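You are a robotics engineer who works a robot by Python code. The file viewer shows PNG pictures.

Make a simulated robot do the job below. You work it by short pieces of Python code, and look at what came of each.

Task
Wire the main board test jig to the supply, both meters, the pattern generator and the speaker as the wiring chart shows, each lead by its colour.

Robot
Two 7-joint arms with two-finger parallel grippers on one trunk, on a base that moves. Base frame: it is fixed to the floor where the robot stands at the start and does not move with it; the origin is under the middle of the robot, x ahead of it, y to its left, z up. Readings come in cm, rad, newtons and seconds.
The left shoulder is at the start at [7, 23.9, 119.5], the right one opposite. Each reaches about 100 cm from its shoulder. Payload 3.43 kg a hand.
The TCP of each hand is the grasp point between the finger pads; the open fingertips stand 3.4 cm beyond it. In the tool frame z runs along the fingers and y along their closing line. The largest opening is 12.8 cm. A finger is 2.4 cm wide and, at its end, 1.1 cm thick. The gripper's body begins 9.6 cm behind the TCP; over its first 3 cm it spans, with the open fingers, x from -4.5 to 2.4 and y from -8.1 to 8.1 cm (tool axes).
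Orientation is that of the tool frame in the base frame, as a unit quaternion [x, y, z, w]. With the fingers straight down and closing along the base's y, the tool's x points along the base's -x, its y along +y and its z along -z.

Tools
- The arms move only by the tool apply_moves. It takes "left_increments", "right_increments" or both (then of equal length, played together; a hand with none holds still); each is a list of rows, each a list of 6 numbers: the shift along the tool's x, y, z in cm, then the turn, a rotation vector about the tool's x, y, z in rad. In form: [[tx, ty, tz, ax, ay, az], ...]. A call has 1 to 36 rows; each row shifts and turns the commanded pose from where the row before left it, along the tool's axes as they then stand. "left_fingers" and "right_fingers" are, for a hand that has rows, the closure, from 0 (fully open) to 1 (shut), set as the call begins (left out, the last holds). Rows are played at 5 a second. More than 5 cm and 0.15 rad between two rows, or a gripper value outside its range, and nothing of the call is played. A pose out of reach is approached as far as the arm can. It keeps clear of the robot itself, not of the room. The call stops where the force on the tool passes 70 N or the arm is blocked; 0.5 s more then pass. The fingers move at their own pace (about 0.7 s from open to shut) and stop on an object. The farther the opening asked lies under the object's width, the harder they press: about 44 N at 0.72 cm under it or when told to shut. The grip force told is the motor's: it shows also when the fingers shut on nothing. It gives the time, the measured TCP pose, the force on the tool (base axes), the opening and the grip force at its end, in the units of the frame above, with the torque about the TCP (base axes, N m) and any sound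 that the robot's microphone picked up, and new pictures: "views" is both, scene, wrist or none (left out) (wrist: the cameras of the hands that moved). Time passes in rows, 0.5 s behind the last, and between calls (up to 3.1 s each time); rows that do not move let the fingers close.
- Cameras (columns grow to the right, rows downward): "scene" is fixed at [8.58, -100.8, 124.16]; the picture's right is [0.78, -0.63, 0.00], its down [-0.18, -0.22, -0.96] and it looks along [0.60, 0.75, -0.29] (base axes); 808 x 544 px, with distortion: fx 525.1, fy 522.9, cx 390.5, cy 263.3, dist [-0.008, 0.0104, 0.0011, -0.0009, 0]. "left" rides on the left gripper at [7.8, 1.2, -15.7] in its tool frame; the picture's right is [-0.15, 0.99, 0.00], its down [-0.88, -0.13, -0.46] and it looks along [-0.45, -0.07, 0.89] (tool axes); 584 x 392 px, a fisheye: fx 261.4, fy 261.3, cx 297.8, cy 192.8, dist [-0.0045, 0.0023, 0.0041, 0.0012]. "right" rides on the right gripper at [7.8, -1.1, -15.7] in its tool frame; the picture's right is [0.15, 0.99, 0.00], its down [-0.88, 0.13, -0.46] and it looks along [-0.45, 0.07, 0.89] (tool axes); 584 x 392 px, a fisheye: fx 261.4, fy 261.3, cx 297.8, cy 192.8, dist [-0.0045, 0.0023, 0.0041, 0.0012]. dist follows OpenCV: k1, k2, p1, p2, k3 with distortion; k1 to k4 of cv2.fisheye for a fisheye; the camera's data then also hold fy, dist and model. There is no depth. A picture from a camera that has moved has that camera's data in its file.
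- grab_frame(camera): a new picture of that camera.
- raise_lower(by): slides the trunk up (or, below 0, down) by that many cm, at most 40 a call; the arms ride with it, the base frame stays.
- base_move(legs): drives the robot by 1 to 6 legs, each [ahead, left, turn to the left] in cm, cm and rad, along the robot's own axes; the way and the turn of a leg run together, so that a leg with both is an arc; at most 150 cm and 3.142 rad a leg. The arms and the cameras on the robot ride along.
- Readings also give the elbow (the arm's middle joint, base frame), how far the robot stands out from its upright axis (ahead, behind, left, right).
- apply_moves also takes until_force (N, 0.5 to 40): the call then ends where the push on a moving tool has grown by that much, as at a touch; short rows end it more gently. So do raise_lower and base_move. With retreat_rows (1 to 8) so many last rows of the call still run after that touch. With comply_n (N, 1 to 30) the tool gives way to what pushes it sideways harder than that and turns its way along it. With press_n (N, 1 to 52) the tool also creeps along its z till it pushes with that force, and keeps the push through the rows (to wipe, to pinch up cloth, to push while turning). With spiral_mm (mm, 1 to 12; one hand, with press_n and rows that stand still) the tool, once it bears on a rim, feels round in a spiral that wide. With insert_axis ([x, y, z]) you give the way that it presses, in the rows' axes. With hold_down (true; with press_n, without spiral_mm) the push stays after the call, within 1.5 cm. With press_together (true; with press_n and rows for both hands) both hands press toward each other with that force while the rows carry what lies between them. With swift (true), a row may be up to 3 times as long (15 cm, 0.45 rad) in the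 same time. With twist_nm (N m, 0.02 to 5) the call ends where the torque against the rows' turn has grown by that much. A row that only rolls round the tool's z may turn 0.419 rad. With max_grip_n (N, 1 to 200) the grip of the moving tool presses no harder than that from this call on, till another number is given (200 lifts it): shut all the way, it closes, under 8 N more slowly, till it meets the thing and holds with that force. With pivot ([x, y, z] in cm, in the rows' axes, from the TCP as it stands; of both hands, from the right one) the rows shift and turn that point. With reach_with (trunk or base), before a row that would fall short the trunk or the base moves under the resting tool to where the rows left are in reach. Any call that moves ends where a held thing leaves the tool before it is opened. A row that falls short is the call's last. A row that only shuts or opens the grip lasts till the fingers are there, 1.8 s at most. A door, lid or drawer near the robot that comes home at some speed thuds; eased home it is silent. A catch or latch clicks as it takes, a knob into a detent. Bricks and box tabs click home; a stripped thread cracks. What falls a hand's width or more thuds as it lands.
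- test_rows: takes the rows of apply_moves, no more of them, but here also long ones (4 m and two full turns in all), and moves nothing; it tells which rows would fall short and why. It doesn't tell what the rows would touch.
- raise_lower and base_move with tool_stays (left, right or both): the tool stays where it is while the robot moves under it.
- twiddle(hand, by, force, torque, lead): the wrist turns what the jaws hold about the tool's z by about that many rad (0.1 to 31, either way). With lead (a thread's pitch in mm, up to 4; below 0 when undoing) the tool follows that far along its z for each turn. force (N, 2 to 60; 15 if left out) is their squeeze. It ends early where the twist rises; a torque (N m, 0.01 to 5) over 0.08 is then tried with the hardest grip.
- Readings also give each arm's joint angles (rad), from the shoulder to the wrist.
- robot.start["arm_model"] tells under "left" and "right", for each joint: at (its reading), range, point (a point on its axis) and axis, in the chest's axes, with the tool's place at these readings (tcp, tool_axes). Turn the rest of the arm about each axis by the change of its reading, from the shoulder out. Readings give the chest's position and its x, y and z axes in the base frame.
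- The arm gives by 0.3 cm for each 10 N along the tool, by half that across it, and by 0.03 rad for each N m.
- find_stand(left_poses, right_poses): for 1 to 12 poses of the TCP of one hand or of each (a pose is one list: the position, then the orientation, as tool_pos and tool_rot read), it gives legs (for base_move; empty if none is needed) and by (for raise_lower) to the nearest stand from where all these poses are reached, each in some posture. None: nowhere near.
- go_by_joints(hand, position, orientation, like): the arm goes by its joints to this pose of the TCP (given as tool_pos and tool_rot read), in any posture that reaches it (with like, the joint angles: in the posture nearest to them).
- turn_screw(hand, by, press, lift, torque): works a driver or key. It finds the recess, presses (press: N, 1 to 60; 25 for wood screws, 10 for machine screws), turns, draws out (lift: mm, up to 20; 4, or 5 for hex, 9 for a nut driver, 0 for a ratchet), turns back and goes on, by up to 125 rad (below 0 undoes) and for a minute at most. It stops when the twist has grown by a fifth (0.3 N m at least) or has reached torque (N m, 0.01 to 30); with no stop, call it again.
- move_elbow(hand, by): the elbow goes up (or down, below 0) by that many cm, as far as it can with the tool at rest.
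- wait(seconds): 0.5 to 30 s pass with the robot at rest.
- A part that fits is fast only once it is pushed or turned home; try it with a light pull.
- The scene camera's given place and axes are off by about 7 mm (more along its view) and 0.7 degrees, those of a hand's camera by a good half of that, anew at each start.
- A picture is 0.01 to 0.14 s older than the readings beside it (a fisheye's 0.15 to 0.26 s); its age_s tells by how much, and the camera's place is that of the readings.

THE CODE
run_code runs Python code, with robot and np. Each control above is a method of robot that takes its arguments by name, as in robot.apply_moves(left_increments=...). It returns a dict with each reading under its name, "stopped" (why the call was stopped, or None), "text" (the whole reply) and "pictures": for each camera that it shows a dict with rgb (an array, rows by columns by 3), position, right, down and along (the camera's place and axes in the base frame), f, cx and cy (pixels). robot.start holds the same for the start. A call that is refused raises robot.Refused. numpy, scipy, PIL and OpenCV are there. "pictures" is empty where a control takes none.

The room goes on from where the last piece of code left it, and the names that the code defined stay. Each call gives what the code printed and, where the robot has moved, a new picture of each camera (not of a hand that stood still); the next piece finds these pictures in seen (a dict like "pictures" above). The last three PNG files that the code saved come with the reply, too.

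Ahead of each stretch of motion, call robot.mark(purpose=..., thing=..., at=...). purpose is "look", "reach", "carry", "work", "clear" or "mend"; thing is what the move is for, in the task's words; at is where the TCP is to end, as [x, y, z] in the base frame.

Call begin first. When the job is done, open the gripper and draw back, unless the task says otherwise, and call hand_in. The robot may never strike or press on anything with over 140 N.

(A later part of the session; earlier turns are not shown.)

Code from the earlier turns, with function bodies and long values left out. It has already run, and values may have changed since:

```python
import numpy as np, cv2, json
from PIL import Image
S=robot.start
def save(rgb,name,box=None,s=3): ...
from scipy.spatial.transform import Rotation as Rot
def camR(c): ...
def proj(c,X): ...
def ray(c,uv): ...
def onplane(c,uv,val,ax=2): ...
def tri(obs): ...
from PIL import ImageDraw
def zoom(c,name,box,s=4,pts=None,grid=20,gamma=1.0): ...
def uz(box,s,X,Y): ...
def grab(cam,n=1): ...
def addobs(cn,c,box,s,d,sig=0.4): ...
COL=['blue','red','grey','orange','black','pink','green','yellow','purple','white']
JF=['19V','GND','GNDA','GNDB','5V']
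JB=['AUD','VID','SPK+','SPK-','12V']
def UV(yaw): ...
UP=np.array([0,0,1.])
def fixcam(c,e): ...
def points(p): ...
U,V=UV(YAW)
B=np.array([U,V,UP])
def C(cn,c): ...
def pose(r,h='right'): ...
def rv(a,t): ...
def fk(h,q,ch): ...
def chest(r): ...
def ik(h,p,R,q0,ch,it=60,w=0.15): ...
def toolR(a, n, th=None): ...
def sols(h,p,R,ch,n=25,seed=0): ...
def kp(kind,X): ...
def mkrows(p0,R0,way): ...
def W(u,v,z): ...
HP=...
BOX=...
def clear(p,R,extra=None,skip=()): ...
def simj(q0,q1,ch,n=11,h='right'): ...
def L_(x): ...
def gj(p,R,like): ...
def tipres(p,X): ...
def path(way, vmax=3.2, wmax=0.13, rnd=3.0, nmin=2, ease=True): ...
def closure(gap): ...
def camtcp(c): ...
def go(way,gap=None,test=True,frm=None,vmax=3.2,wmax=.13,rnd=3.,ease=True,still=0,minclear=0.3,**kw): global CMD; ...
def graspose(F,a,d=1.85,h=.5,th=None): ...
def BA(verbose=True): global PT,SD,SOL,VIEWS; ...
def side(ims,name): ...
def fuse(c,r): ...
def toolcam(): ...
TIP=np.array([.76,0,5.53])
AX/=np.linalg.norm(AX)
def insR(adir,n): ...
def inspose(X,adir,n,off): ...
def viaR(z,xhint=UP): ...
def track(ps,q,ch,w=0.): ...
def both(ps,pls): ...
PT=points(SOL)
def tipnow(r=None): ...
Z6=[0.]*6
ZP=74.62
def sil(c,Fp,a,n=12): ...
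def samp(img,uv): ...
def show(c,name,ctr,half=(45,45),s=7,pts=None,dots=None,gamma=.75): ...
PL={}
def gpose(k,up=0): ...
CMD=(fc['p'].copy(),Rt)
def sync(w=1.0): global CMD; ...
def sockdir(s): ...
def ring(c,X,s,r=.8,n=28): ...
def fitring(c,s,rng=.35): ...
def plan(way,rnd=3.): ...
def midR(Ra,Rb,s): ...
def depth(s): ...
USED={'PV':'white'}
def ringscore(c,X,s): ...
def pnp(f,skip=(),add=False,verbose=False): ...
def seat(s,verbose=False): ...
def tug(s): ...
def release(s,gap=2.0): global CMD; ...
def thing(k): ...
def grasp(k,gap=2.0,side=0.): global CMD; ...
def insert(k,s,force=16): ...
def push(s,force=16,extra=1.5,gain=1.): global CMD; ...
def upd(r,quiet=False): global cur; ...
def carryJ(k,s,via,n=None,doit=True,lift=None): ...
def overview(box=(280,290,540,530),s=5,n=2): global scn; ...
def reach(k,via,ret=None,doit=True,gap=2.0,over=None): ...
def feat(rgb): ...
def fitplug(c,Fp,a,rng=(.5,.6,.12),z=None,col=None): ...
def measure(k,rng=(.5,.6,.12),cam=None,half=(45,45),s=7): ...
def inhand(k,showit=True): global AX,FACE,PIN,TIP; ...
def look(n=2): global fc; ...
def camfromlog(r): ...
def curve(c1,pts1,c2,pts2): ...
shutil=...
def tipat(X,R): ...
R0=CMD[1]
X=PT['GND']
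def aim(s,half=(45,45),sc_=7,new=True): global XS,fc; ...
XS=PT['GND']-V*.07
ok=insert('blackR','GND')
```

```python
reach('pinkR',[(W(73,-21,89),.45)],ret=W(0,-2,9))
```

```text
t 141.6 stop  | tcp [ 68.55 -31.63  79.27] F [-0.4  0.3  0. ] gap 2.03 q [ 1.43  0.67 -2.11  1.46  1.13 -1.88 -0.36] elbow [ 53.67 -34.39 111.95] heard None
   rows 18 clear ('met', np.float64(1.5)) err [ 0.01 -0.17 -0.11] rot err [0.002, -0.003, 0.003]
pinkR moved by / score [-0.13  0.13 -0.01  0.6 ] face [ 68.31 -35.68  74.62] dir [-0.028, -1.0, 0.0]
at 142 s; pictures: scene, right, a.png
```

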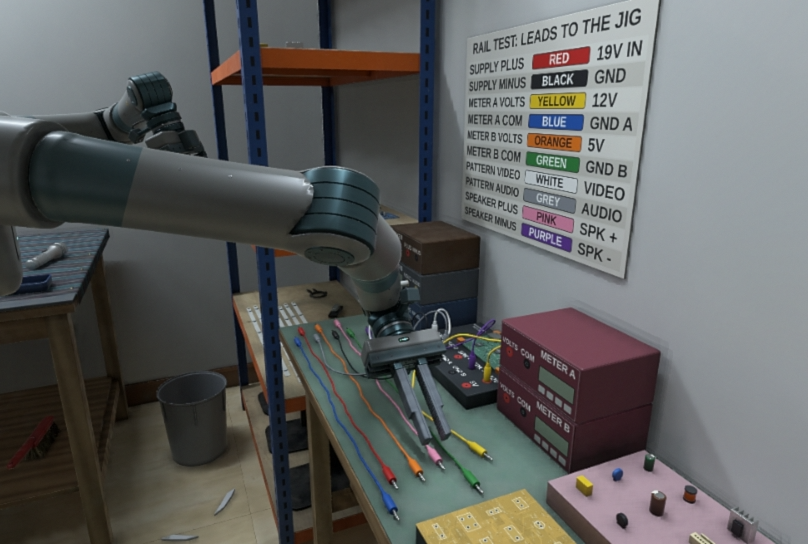

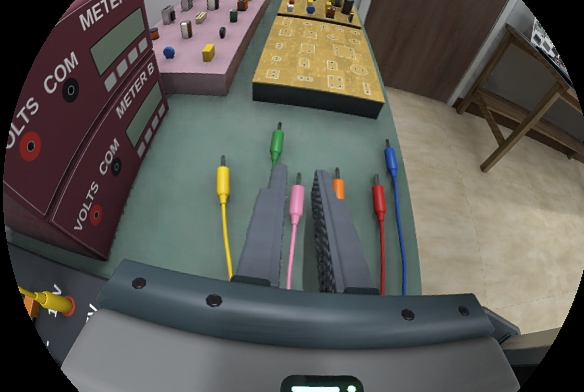

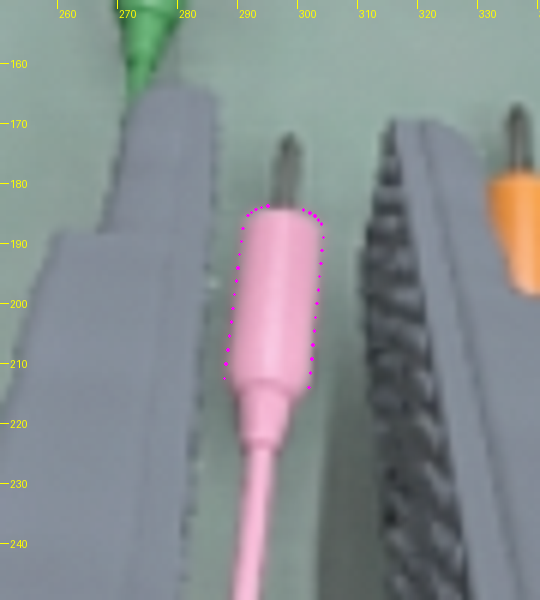

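```python
if grasp('pinkR',gap=1.68):
    shutil.copy('a.png','b.png')
    n_=W(-.45,-.893,0);n_/=np.linalg.norm(n_)
    carryJ('pinkR','SPK+',[(W(73,-17,89.5),.6)],n=n_)
```

```text
t 144.0 stop stopped in row 8 (right hand): the force on the tool changed by as muc | tcp [ 68.45 -31.51  76.83] F [0.45 0.97 1.6 ] gap 1.63 q [ 1.4   0.64 -2.13  1.4   1.13 -1.84 -0.35] elbow [ 53.75 -33.67 111.14] heard None
   rows 8 clear ('jig', np.float64(4.6)) err [0.02 0.08 0.2 ] rot err [-0.001, -0.002, 0.007]
gap 1.03 F [-0.25  0.14 -0.1 ]
corner reading off by -0.04
in hand: shift 0.06 face [0.35 0.   4.74] ax [0.53 0.   0.85]
t 149.6 stop  | tcp [ 84.25 -13.27  83.86] F [-0.47  0.17 -0.7 ] gap 1.03 q [ 1.26  0.86 -1.45  1.22  1.72 -0.91 -0.59] elbow [ 49.86 -41.65 110.53] heard None
   rows 19 clear ('jig', np.float64(3.4)) err [ 0.03 -0.09  0.04] rot err [-0.001, 0.004, 0.005]
pnp ['GNDA', 'GNDB', '5V', 'SPK+'] [ 0.08 -0.04 -0.02] rms px 0.15
SPK+ ring off [ 0.03 -0.01  0.83] score [3.05 1.  ] dist 1.07 pin line misses by [ 0.08 -0.06  0.  ]
   fused-cmd [ 0.15 -0.08  0.08]
at 150 s; pictures: scene, right, b.png, a.png
```

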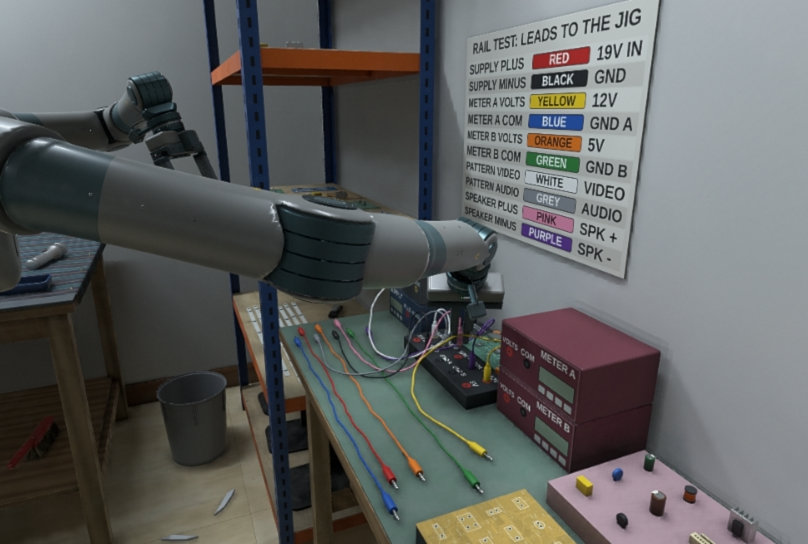

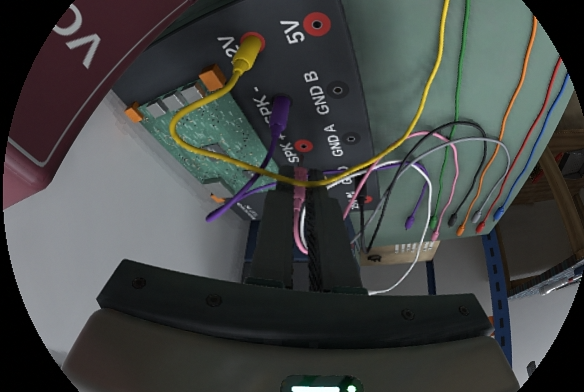

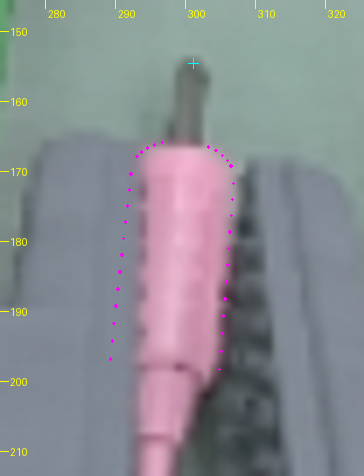

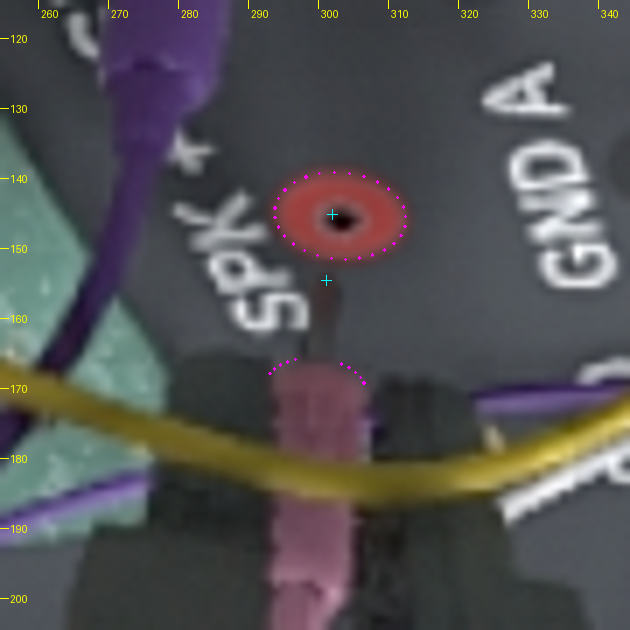

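```python
ok=insert('pinkR','SPK+')
if ok: release('SPK+')
```

```text
push: stopped in row 14 (rig heard snap depth 1.67 of 1.60 F [-0.95  0.76  2.9 ] gap 1.03
pnp: only ['GNDB', '5V']
SPK+ face gap -0.07 [-0.05 -0.06 -0.07]
pull: from 2.9 stopped in row 9 (ri now 1.2 heard None
pnp: only ['GNDB', '5V']
SPK+ face gap -0.08 [-0.09 -0.01 -0.08]
released: gap 2.05 F [-0.53  0.37 -1.  ] None
at 156 s; pictures: scene, right, a.png
```

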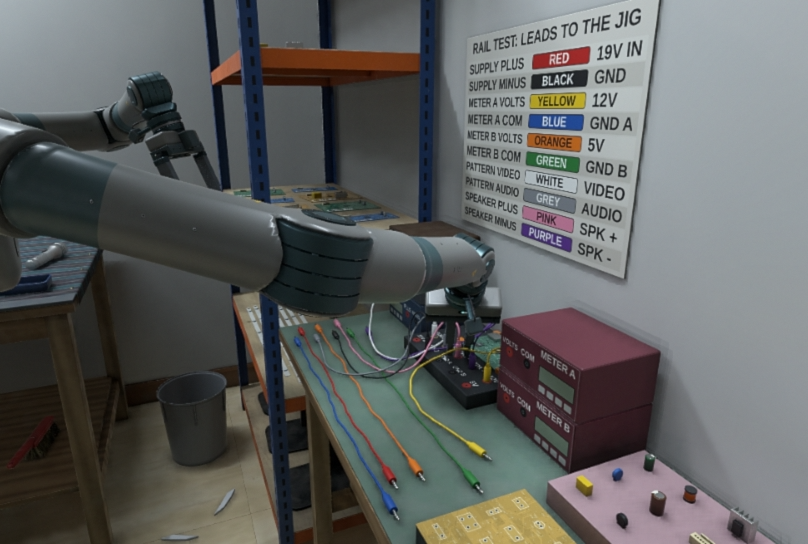

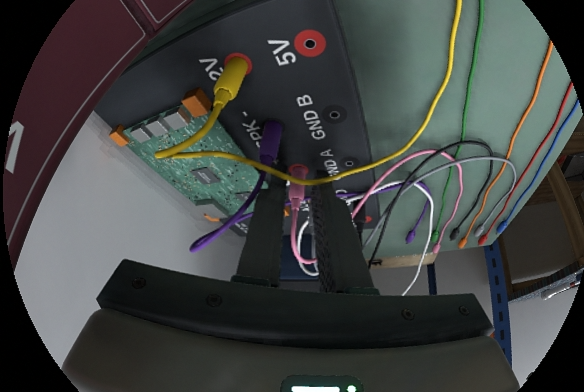

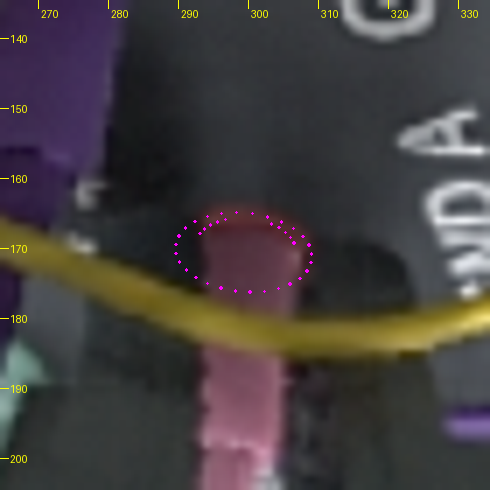

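```python
reach('redR',[(W(68,-25,89),.55)],ret=W(-1,-2,9),gap=1.68)
show(C('right',fc),'b.png',(310,200),half=(70,60),s=5)
```

```text
t 161.8 stop  | tcp [ 60.6  -32.76  79.21] F [-0.39 -1.16  0.  ] gap 1.65 q [ 1.44  0.75 -2.18  1.74  1.15 -1.91 -0.15] elbow [ 52.27 -38.1  112.7 ] heard None
   rows 19 clear ('jig', np.float64(1.8)) err [-0.02 -0.05 -0.17] rot err [0.0, -0.002, -0.0]
redR moved by / score [-0.17  0.02  0.01  0.65] face [ 60.47 -36.83  74.62] dir [0.012, -1.0, 0.0]
at 162 s; pictures: scene, right, a.png, b.png
```

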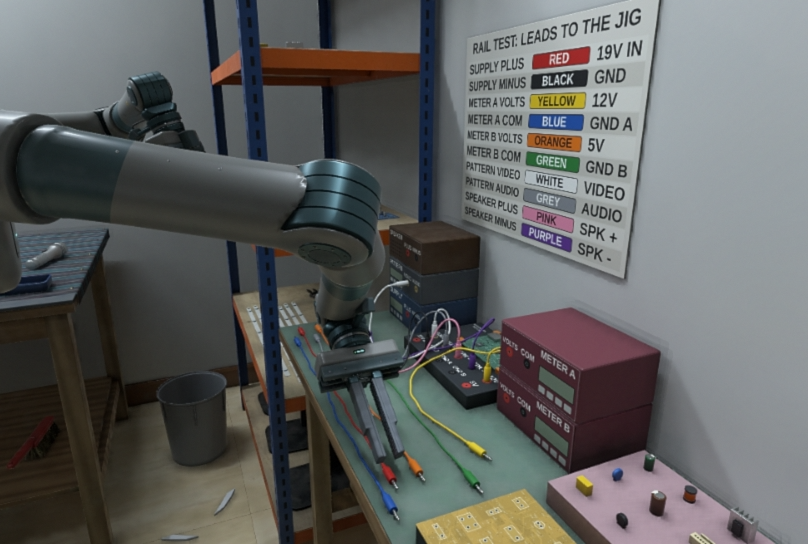

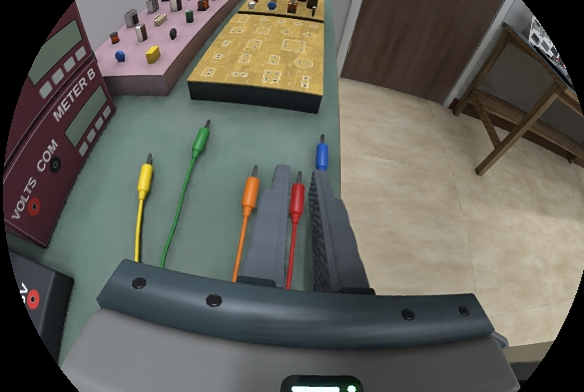

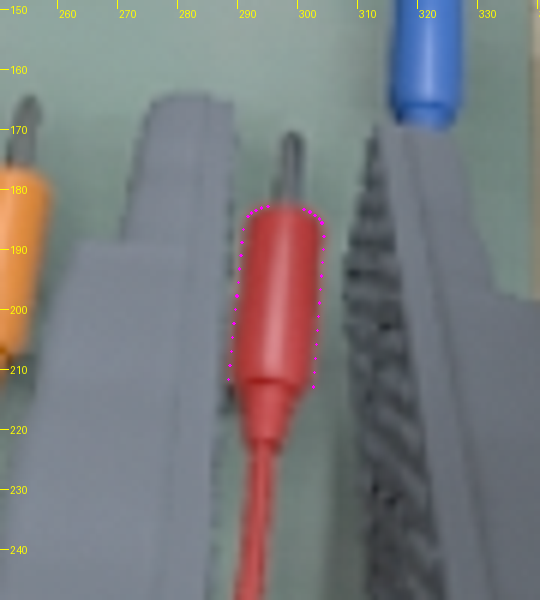

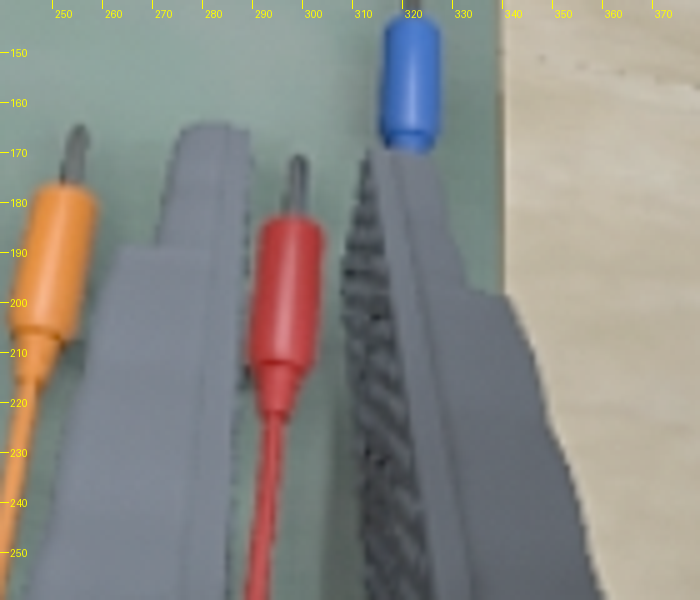

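```python
grasp('redR',gap=1.68,side=.08)
```

```text
t 164.1 stop stopped in row 8 (right hand): the force on the tool changed by as muc | tcp [ 60.35 -32.74  77.14] F [ 0.5 -1.   1.9] gap 1.59 q [ 1.41  0.73 -2.2   1.71  1.14 -1.88 -0.14] elbow [ 52.37 -37.1  111.9 ] heard None
   rows 8 clear ('ybox', np.float64(10.7)) err [-0.16 -0.01  0.51] rot err [-0.001, 0.0, 0.0]
TOUCHED EARLY, above plan by 0.2606167862193871
at 164 s; pictures: scene, right, a.png
```

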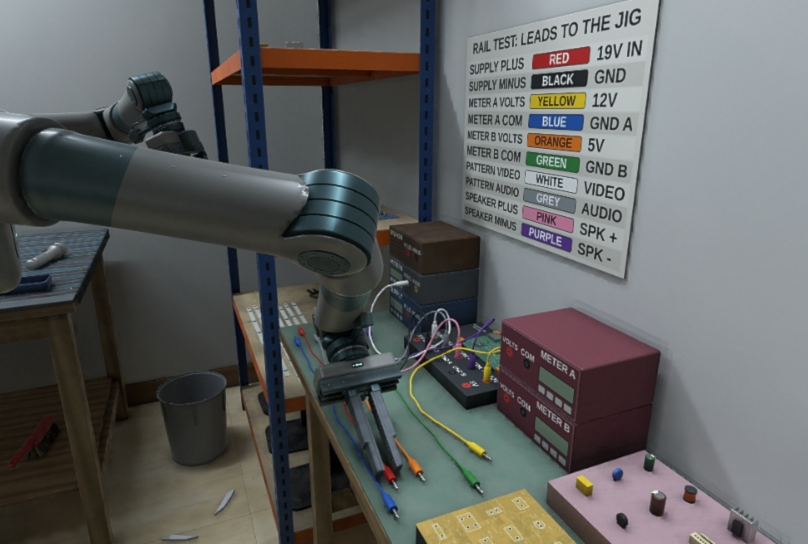

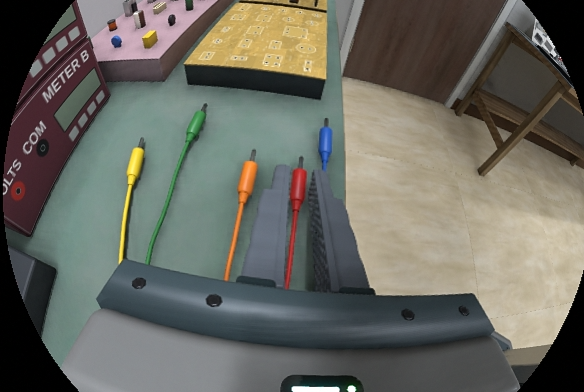

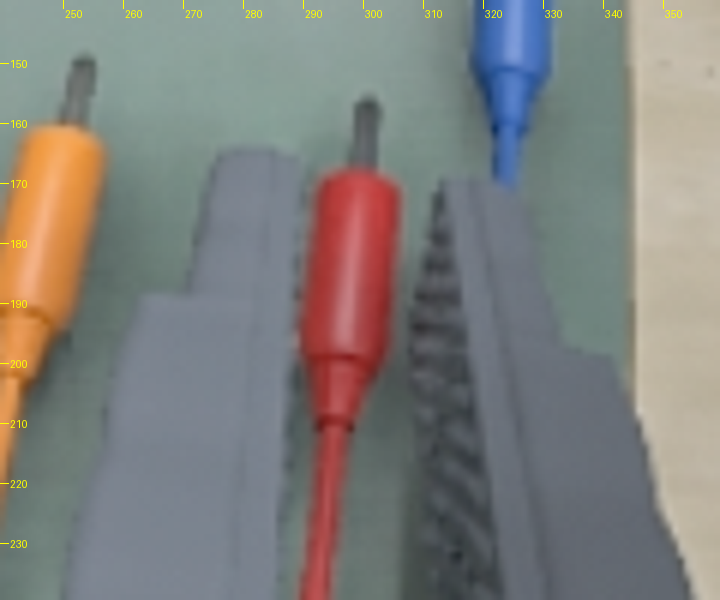

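```python
def shut(k):
    r=upd(robot.apply_moves(right_increments=[Z6],right_fingers=1.),quiet=True);print('gap',r['right_finger_gap'],'F',B@np.array(r['right_force']))
    look();g=dict(fc)
    e=UP*(74.02-(g['p']+g['R']@np.array([-1.2,0,3.4]))[2]);print('corner reading off by %.2f'%-e[2])
    f0=dict(fc);fc['p']=fc['p']+e;fc['position']=fc['position']+e;inhand(k);fc.update(f0);sync(.5);return True
robot.mark(purpose='mend',thing='red lead, right plug: fingertip off the blue cable',at=L_(CMD[0]+W(.55,0,-.3)))
p0,R0=CMD
r=go([(p0+W(.1,0,.12),R0),(p0+W(.55,0,.1),R0),(p0+W(.55,0,-.6),R0)],vmax=.2,rnd=.1,ease=False,until_force=3,test=False,minclear=0)
dz=pose(r)[0][2]-gpose('redR')[0][2];print(dz);CMD=(np.r_[(p0+W(.55,0,0))[:2],76.82],R0)
if dz<.15: shut('redR')
```

```text
t 166.1 stop stopped in row 7 (right hand): the force on the tool changed by as muc | tcp [ 60.97 -32.84  76.87] F [ 0.68 -1.26  1.6 ] gap 1.59 q [ 1.41  0.73 -2.2   1.69  1.13 -1.87 -0.15] elbow [ 52.71 -37.08 111.8 ] heard None
   rows 7 clear ('ybox', np.float64(10.7)) err [-0.08 -0.12  0.33] rot err [-0.001, 0.0, 0.0]
-0.009383213780608912
gap 1.06 F [-0.2   0.67  0.  ]
corner reading off by -0.01
in hand: shift 0.06 face [0.28 0.   4.65] ax [0.53 0.   0.85]
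at 166 s; pictures: scene, right, a.png
```

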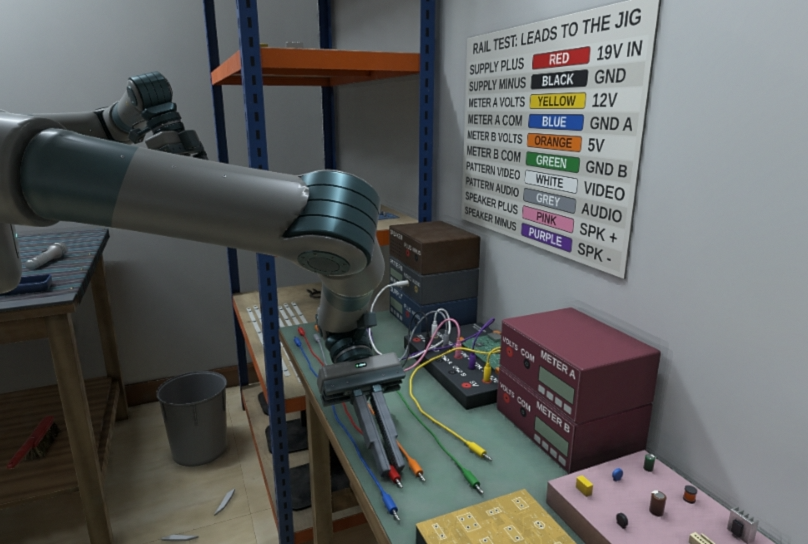

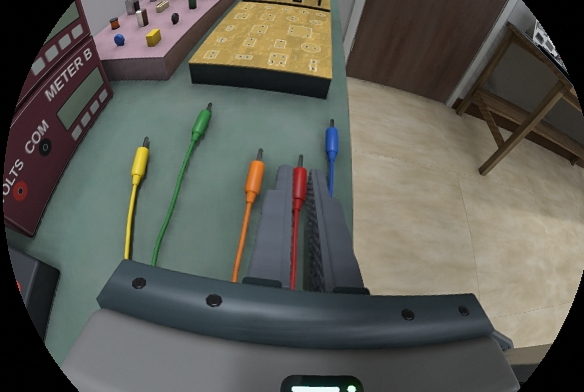

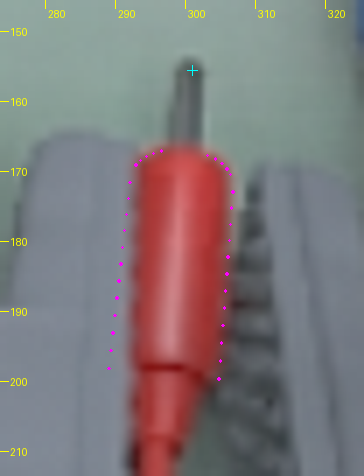

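```python
n_=W(-.7,-.714,0);n_/=np.linalg.norm(n_)
carryJ('redR','19V',[(W(68,-12,89.5),.6)],n=n_)
overview((330,270,520,410),6)
```

```text
t 171.0 stop  | tcp [79.4  -2.28 83.84] F [-0.1  -0.03  0.9 ] gap 1.06 q [ 1.31  0.78 -1.56  1.55  1.19 -0.86  0.37] elbow [ 51.74 -38.7  110.71] heard None
   rows 20 clear ('jig', np.float64(3.3)) err [-0.03  0.1   0.14] rot err [-0.002, -0.002, -0.0]
pnp: only ['GNDB']
19V ring off [-0.09 -0.04  0.85] score [2.19 0.82] dist 1.09 pin line misses by [0.15 0.1  0.  ]
   fused-cmd [0.05 0.08 0.09]
at 171 s; pictures: scene, right, a.png, b.png
```

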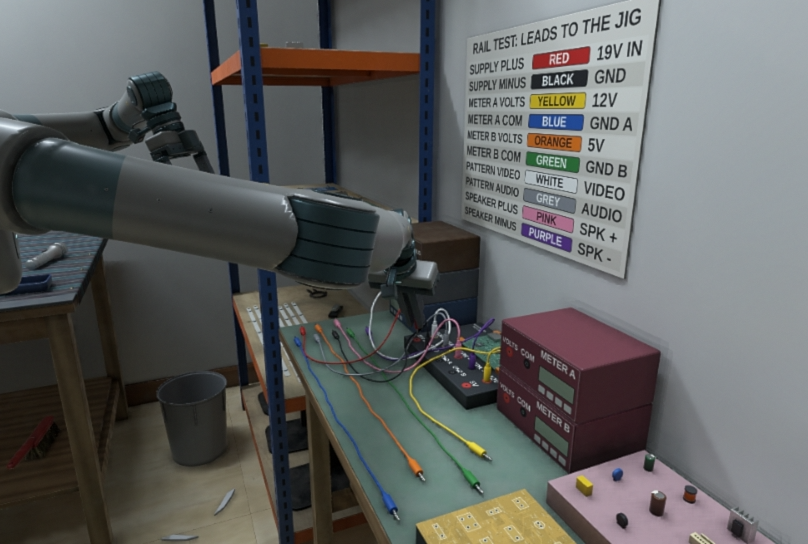

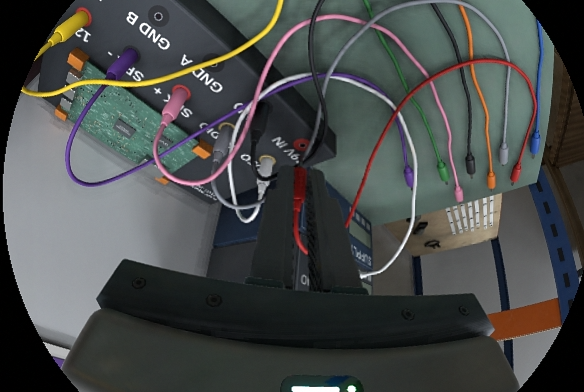

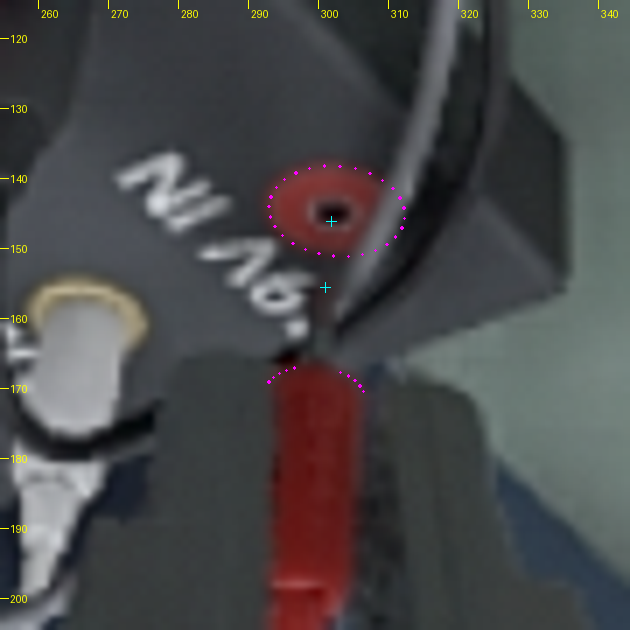

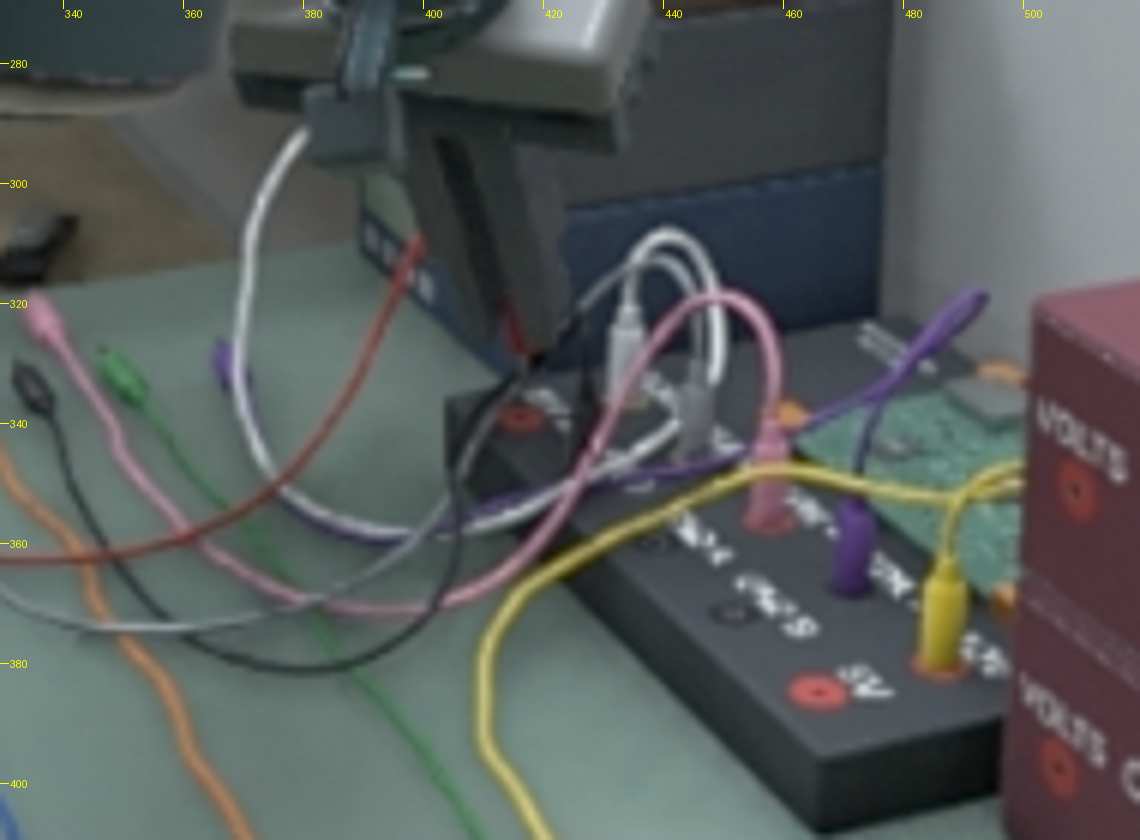

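```python
R0=CMD[1];X=PT['19V']
robot.mark(purpose='mend',thing='free the cables under the red plug',at=L_(tipat(X+UP*.5,R0)[0]))
r=go([tipat(X+W(0,2.8,3),R0),tipat(X+W(0,3,.4),R0),tipat(X+W(0,0,.45),R0)],vmax=1.2,rnd=.6,test=False,minclear=0)
aim('19V')
```

```text
t 173.4 stop  | tcp [79.41 -2.29 83.18] F [-0.01 -0.32 -0.1 ] gap 1.06 q [ 1.29  0.78 -1.56  1.55  1.18 -0.84  0.36] elbow [ 51.49 -39.22 110.32] heard None
   rows 10 clear ('jig', np.float64(2.7)) err [-0.02  0.09  0.03] rot err [0.007, -0.004, -0.001]
pnp: only ['19V', 'GNDB']
19V ring off [ 0.01 -0.11  0.83] score [2.46 0.93] dist 0.5 pin line misses by [0.06 0.23 0.  ]
at 173 s; pictures: scene, right, a.png
```

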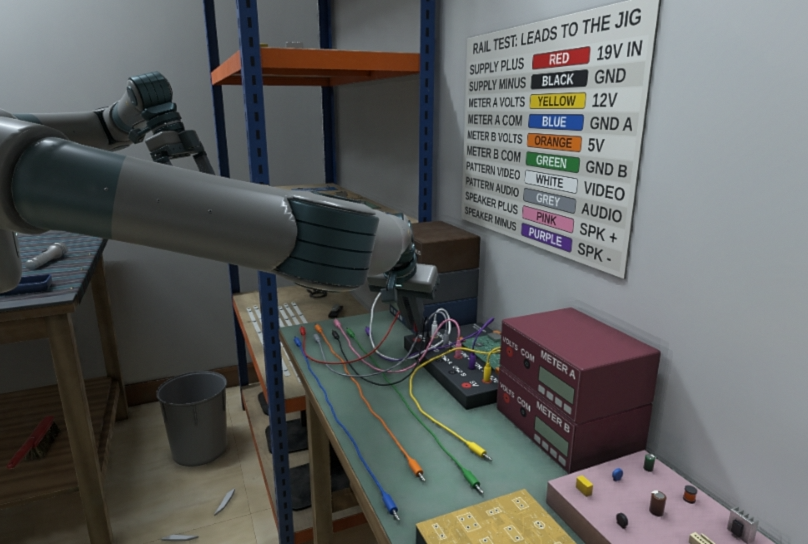

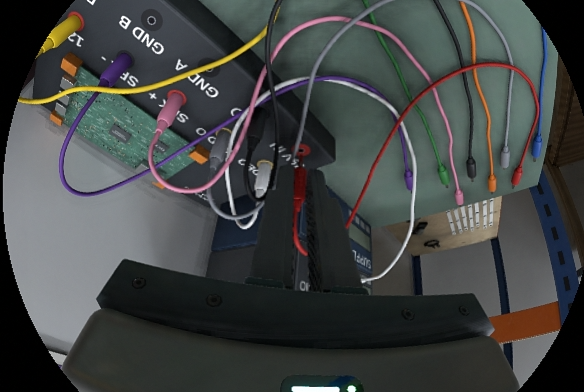

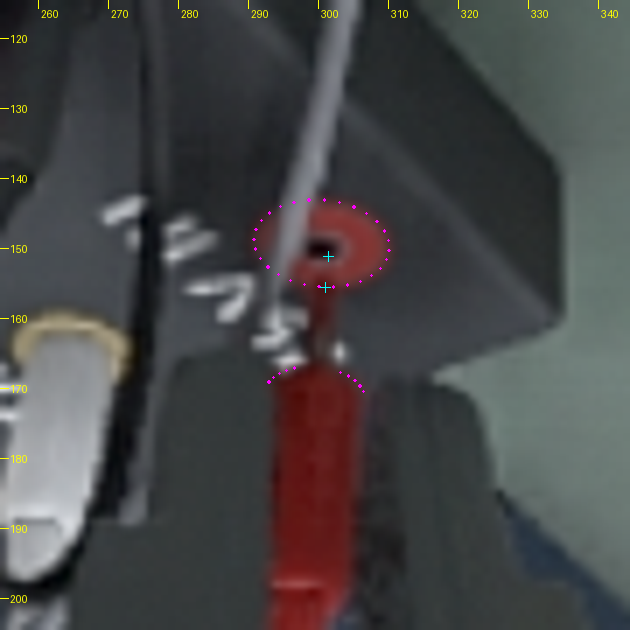

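```python
XS=XS+W(.02,.05,0)
ok=insert('redR','19V')
if ok: release('19V')
```

```text
push: stopped in row 8 (righ heard None depth -0.14 of 1.60 F [0.28 0.81 4.  ] gap 1.06
pnp: only ['GNDB']
19V face gap 1.74 [ 0.08 -0.17  1.74]
NOT HOME
at 175 s; pictures: scene, right, a.png
```

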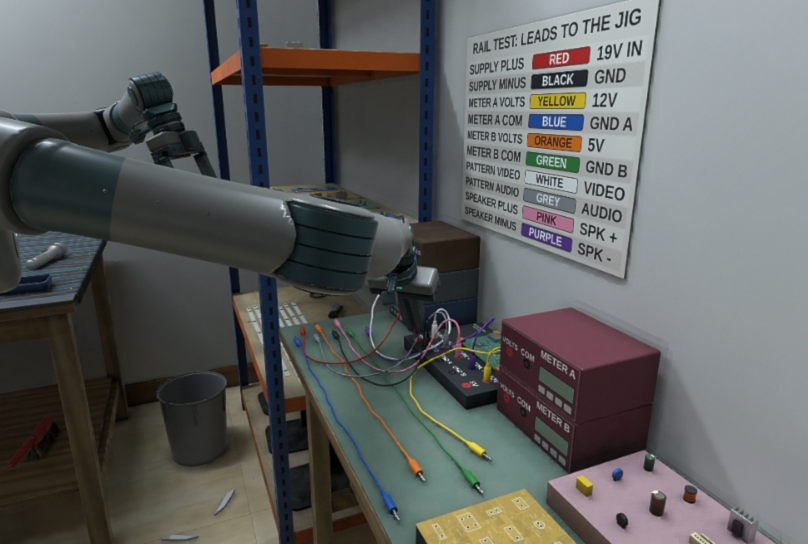

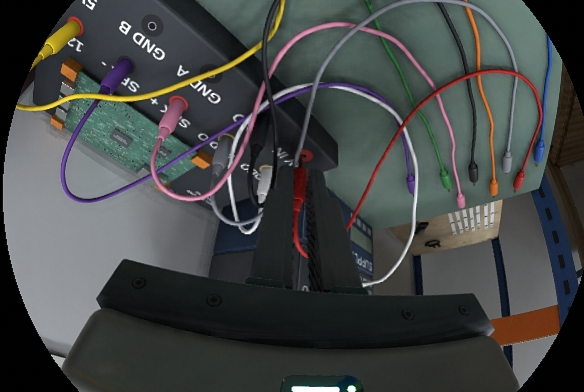

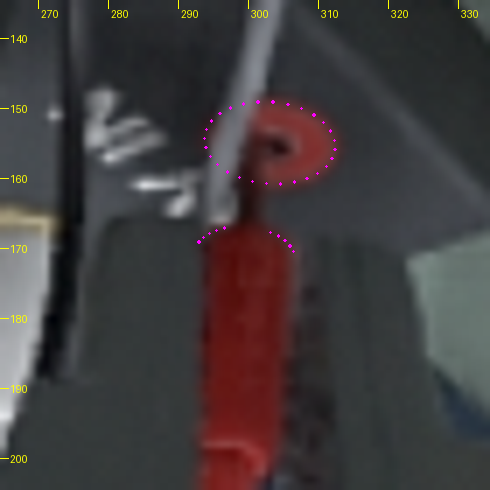

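```python
c=C('right',fc);XS,x=fitring(c,'19V',.25);t=fc['p']+fc['R']@TIP
# the pin bears on the panel, so its height is known: meet both sight lines with the panel
tp=onplane(c,proj(c,t)[0],PT['19V'][2]);miss=tp-XS;print(x,B@miss,B@(t-XS))
R=CMD[1];m=(miss+(t-XS)*[1,1,0])/2*.85
robot.mark(purpose='work',thing='red plug into jig 19V IN',at=L_(CMD[0]-m-UP*PIN))
r=upd(robot.apply_moves(right_increments=[L_(np.r_[-AX*.25,0,0,0]),L_(np.r_[R.T@(-m),0,0,0]),Z6]))
r=upd(robot.apply_moves(right_increments=[Z6]*3,press_n=16,insert_axis=L_(AX),spiral_mm=3))
print(r['stopped']);look();print('depth',depth('19V'))
show(C('right',fc),'a.png',(300,170),half=(35,35),s=7,dots=np.r_[ring(C('right',fc),PT['19V'],'19V')[0],sil(toolcam(),FACE,AX)[0][-10:]])
print({k:v for k,v in r.items() if k not in S})
```

```text
[-0.02  0.04  0.81] [ 0.22 -0.07  0.  ] [ 0.11 -0.2   0.14]
t 176.3 stop  | tcp [79.33 -2.35 82.99] F [-0.27 -0.5  -0.3 ] gap 1.06 q [ 1.29  0.79 -1.55  1.55  1.17 -0.84  0.36] elbow [ 51.33 -38.81 110.06] heard None
t 180.3 stop stopped in row 3 (right hand): it sank and bears again, or is held fro | tcp [79.22 -2.39 81.04] F [-2.47 -0.1   3.6 ] gap 1.06 q [ 1.24  0.78 -1.55  1.55  1.11 -0.79  0.4 ] elbow [ 51.01 -39.08 108.85] heard snap
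stopped in row 3 (right hand): it sank and bears again, or is held from two sides; the commanded pose is now the measured one
depth 1.5526616301532101
{'left_mean force': [0.06, -0.07, 0.01], 'right_mean force': [-0.08, -0.54, 5.59], "right joints allow a turn about the tool's z of": [3.84, -4.014], 'the right tool went since the first touch': [-0.1, -0.02, -1.12], 'heard': 'snap', 'stopped in row 3 (right hand)': 'it sank and bears again, or is held from two sides; the commanded pose is now the measured one'}
at 180 s; pictures: scene, right, a.png
```

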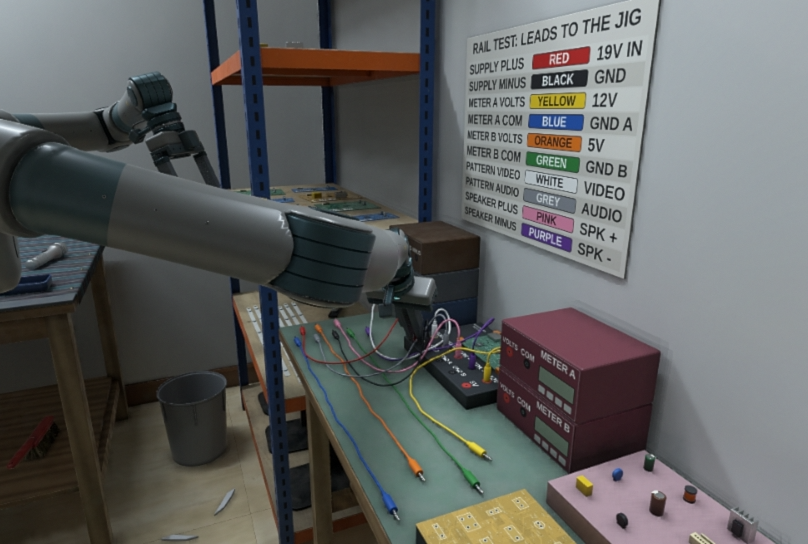

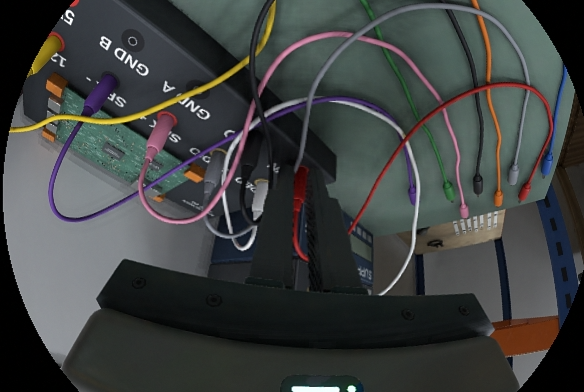

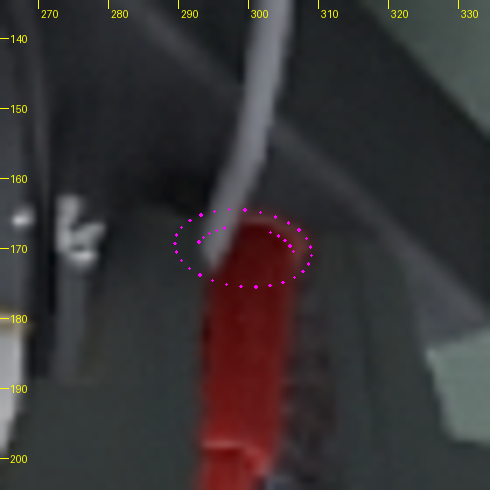

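```python
CMD=(fc['p'].copy(),Rot.from_matrix([fc['R'],fc['R'],CMD[1]]).mean().as_matrix())
tug('19V');USED['19V']='red';release('19V')
def ortho(c,name,ur,vr,s=40,z=None,gamma=.75,marks=()):
    z=ZP if z is None else z
    uu,vv=np.meshgrid(np.arange(ur[1],ur[0],-1/s),np.arange(vr[1],vr[0],-1/s),indexing='ij')
    X=uu.ravel()[:,None]*U+vv.ravel()[:,None]*V+z*UP;uv=proj(c,X).astype(np.float32).reshape(*uu.shape,2)
    im=cv2.remap((255*(c['rgb']/255.)**gamma).astype(np.uint8),uv[...,0],uv[...,1],cv2.INTER_CUBIC);im=Image.fromarray(im);d=ImageDraw.Draw(im)
    for u in range(int(np.ceil(ur[0]/2))*2,int(ur[1]),2): Y=(ur[1]-u)*s;d.line([0,Y,8,Y],fill=(255,255,0));d.text((10,Y-5),str(u),fill=(255,255,0))
    for v in range(int(np.ceil(vr[0]/2))*2,int(vr[1]),2): X_=(vr[1]-v)*s;d.line([X_,0,X_,8],fill=(255,255,0));d.text((X_+2,8),str(v),fill=(255,255,0))
    for k in marks:
        Fp,a=PL[k]
        for t in(0,1.4,2.8): b=B@(Fp-a*t);X_,Y=(vr[1]-b[1])*s,(ur[1]-b[0])*s;d.ellipse([X_-2,Y-2,X_+2,Y+2],fill=(0,255,255))
    im.save(name)
ortho(C('right',look()),'a.png',(55,79),(-6,25),s=30,marks=[c_+'L' for c_ in COL if c_ not in('white','yellow')])
```

```text
pull: from 3.6 stopped in row 9 (ri now -3.0 heard None
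pnp: only ['GNDB']
19V face gap 0.05 [0.   0.04 0.05]
released: gap 2.04 F [ 0.02  0.63 -0.4 ] None
at 183 s; pictures: scene, right, a.png
```

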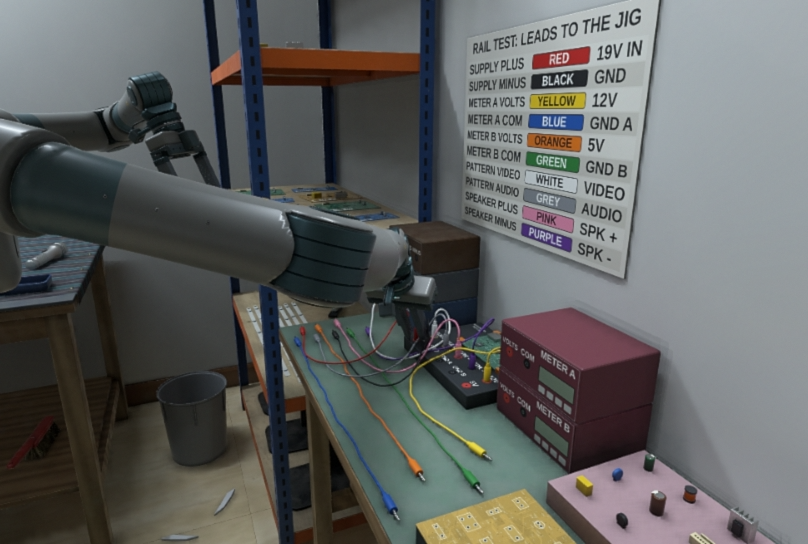

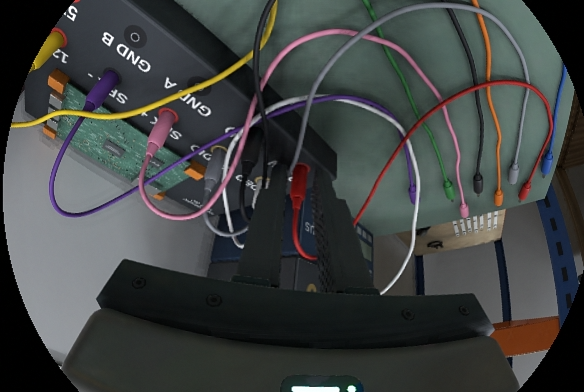

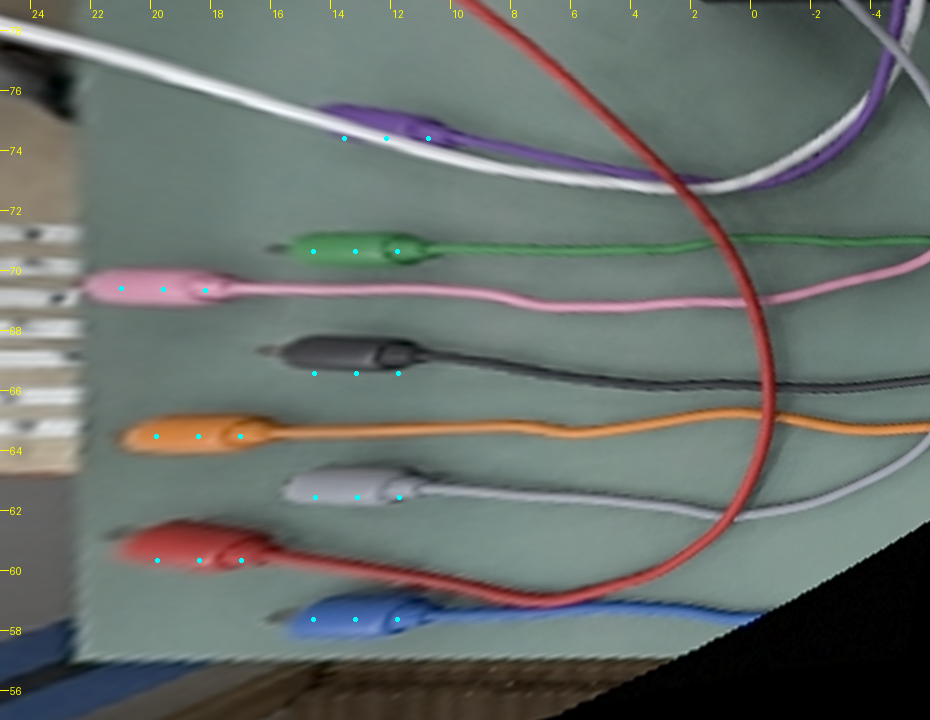

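```python
def setplug(k,F2,T2):
    Fp=W(F2[0],F2[1],ZP);a=W(F2[0]-T2[0],F2[1]-T2[1],0);PL[k]=(Fp,a/np.linalg.norm(a))
setplug('redL',(61.0,19.9),(60.65,17.1));setplug('blackL',(67.3,14.6),(67.2,11.8));setplug('greyL',(62.85,14.5),(62.75,11.7));setplug('purpleL',(75.05,13.5),(74.6,10.7))
for k in ['redL','blackL','greyL','orangeL','pinkL','greenL','blueL']: measure(k,rng=(.3,.3,.06),cam=C('right',fc))
HP0=HP.copy()
# denser hand model, and the plugs that stand in their sockets
HP=np.r_[HP0,[[x,y,z] for x in(-2.6,0,2.6) for y in np.arange(-6.5,6.6,1.) for z in(-9.6,-11,-12.8,-14.5)],[[x,y,z] for x in(-1.2,1.2) for y in(-2.1,2.1) for z in np.arange(-9,3.5,1.)]]
def addplugs():
    for s in USED:
        b=B@PT[s]
        BOX['plug '+s]=([b[0]-.6,b[1]-.6,b[2]],[b[0]+.6,b[1]+.6,b[2]+3.8]) if s in JF+JB else ([b[0]-3.8,b[1]-.6,b[2]-.6],[b[0],b[1]+.6,b[2]+.6])
BOX['stk']=([84.2,3.9,0],[102,23,96.7]);BOX['met']=([84.25,-47,0],[102,-26.8,91.2]);BOX['shelf']=([55,24.5,0],[104,130,200]);addplugs()
ch=chest(cur);p0,R0=CMD;pu=p0-R0[:,2]*7+UP*3
qa=ik('right',pu,R0,cur['right_joint angles'],ch,w=0)[0]
ph,Rh=gpose('redL',9)
for sd in ([.96,.76,-1.52,1.71,-1.36,.36,-.82],[1.2,.8,-1.7,1.8,-1.0,.3,-1.0]):
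    qb,e,mg,P_=ik('right',ph,Rh,sd,ch,w=0);print(qa,qb,e);simj(qa,qb,ch,n=9)
```

```text
redL moved by / score [ 0.02 -0.2  -0.04  0.58] face [61.01 19.69 74.62] dir [0.165, 0.986, 0.0]
blackL moved by / score [ 0.05 -0.16 -0.01  0.56] face [67.26 14.44 74.62] dir [0.042, 0.999, 0.0]
greyL moved by / score [-0.    0.01  0.02  0.48] face [62.82 14.51 74.62] dir [0.014, 1.0, 0.0]
orangeL moved by / score [-0.1  -0.25 -0.02  0.62] face [64.56 19.52 74.62] dir [0.019, 1.0, 0.0]
pinkL moved by / score [-0.1  -0.15  0.    0.58] face [69.47 20.8  74.62] dir [0.016, 1.0, 0.0]
greenL moved by / score [-0.06 -0.37  0.01  0.51] face [70.67 14.19 74.62] dir [-0.015, 1.0, 0.0]
blueL moved by / score [-0.18 -0.44  0.01  0.56] face [58.51 14.09 74.62] dir [-0.01, 1.0, 0.0]
[ 1.36  0.9  -1.51  1.72  1.2  -0.93  0.41] [ 1.12  0.72 -1.53  1.88 -2.1   0.42  0.15] 4.419622571250101e-14
0.0 [76.66 -5.07 89.92] z [ 0.39  0.39 -0.84] elb [ 49.88 -42.9  113.17] off 0.0 ('plug GND', np.float64(5.8))
0.12 [81.21 -2.3  92.92] z [ 0.63  0.44 -0.64] elb [ 50.16 -42.13 112.16] off 6.1 ('stk', np.float64(3.5))
0.25 [82.34  1.96 97.01] z [ 0.72  0.57 -0.4 ] elb [ 50.38 -41.36 111.11] off 11.5 ('stk', np.float64(0.6))
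0.38 [ 79.9    6.91 100.37] z [ 0.67  0.72 -0.2 ] elb [ 50.55 -40.58 110.03] off 15.2 ('stk', np.float64(2.3))
0.5 [ 74.8   11.53 101.56] z [ 0.51  0.86 -0.08] elb [ 50.67 -39.81 108.93] off 16.3 ('stk', np.float64(7.3))
0.62 [68.66 14.89 99.97] z [ 0.3   0.95 -0.09] elb [ 50.73 -39.04 107.81] off 14.4 ('shelf', np.float64(5.7))
0.75 [63.34 16.55 95.94] z [ 0.14  0.97 -0.21] elb [ 50.73 -38.27 106.67] off 10.2 ('shelf', np.float64(4.1))
0.88 [60.35 16.62 90.68] z [ 0.07  0.92 -0.38] elb [ 50.68 -37.5  105.51] off 4.9 ('shelf', np.float64(3.9))
1.0 [60.34 15.65 85.88] z [ 0.14  0.84 -0.53] elb [ 50.56 -36.73 104.34] off 0.0 ('shelf', np.float64(5.0))
[ 1.36  0.9  -1.51  1.72  1.2  -0.93  0.41] [ 1.74  0.48 -2.46  1.88 -0.94 -0.32 -0.58] 3.4120776253866114e-14
0.0 [76.66 -5.07 89.92] z [ 0.39  0.39 -0.84] elb [ 49.88 -42.9  113.17] off 0.0 ('plug GND', np.float64(5.8))
0.12 [78.69 -2.53 89.88] z [ 0.53  0.37 -0.76] elb [ 51.13 -40.91 113.89] off 3.2 ('plug 19V', np.float64(5.5))
0.25 [79.64  0.84 90.62] z [ 0.63  0.4  -0.66] elb [ 52.25 -38.9  114.78] off 6.1 ('stk', np.float64(1.4))
0.38 [79.2   4.82 91.57] z [ 0.68  0.48 -0.55] elb [ 53.23 -36.89 115.83] off 8.5 ('stk', np.float64(0.9))
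0.5 [77.24  8.95 92.21] z [ 0.66  0.59 -0.46] elb [ 54.07 -34.88 117.03] off 9.9 ('plug PV', np.float64(3.1))
0.62 [73.91 12.65 92.09] z [ 0.58  0.71 -0.41] elb [ 54.75 -32.9  118.37] off 9.9 ('plug PV', np.float64(4.8))
0.75 [69.58 15.31 90.96] z [ 0.45  0.8  -0.4 ] elb [ 55.28 -30.94 119.84] off 8.2 ('shelf', np.float64(5.1))
0.88 [64.83 16.41 88.81] z [ 0.3   0.85 -0.44] elb [ 55.65 -29.01 121.42] off 4.8 ('shelf', np.float64(3.9))
1.0 [60.34 15.65 85.88] z [ 0.14  0.84 -0.53] elb [ 55.85 -27.12 123.11] off 0.0 ('shelf', np.float64(5.0))
at 183 s; pictures: a.png
```

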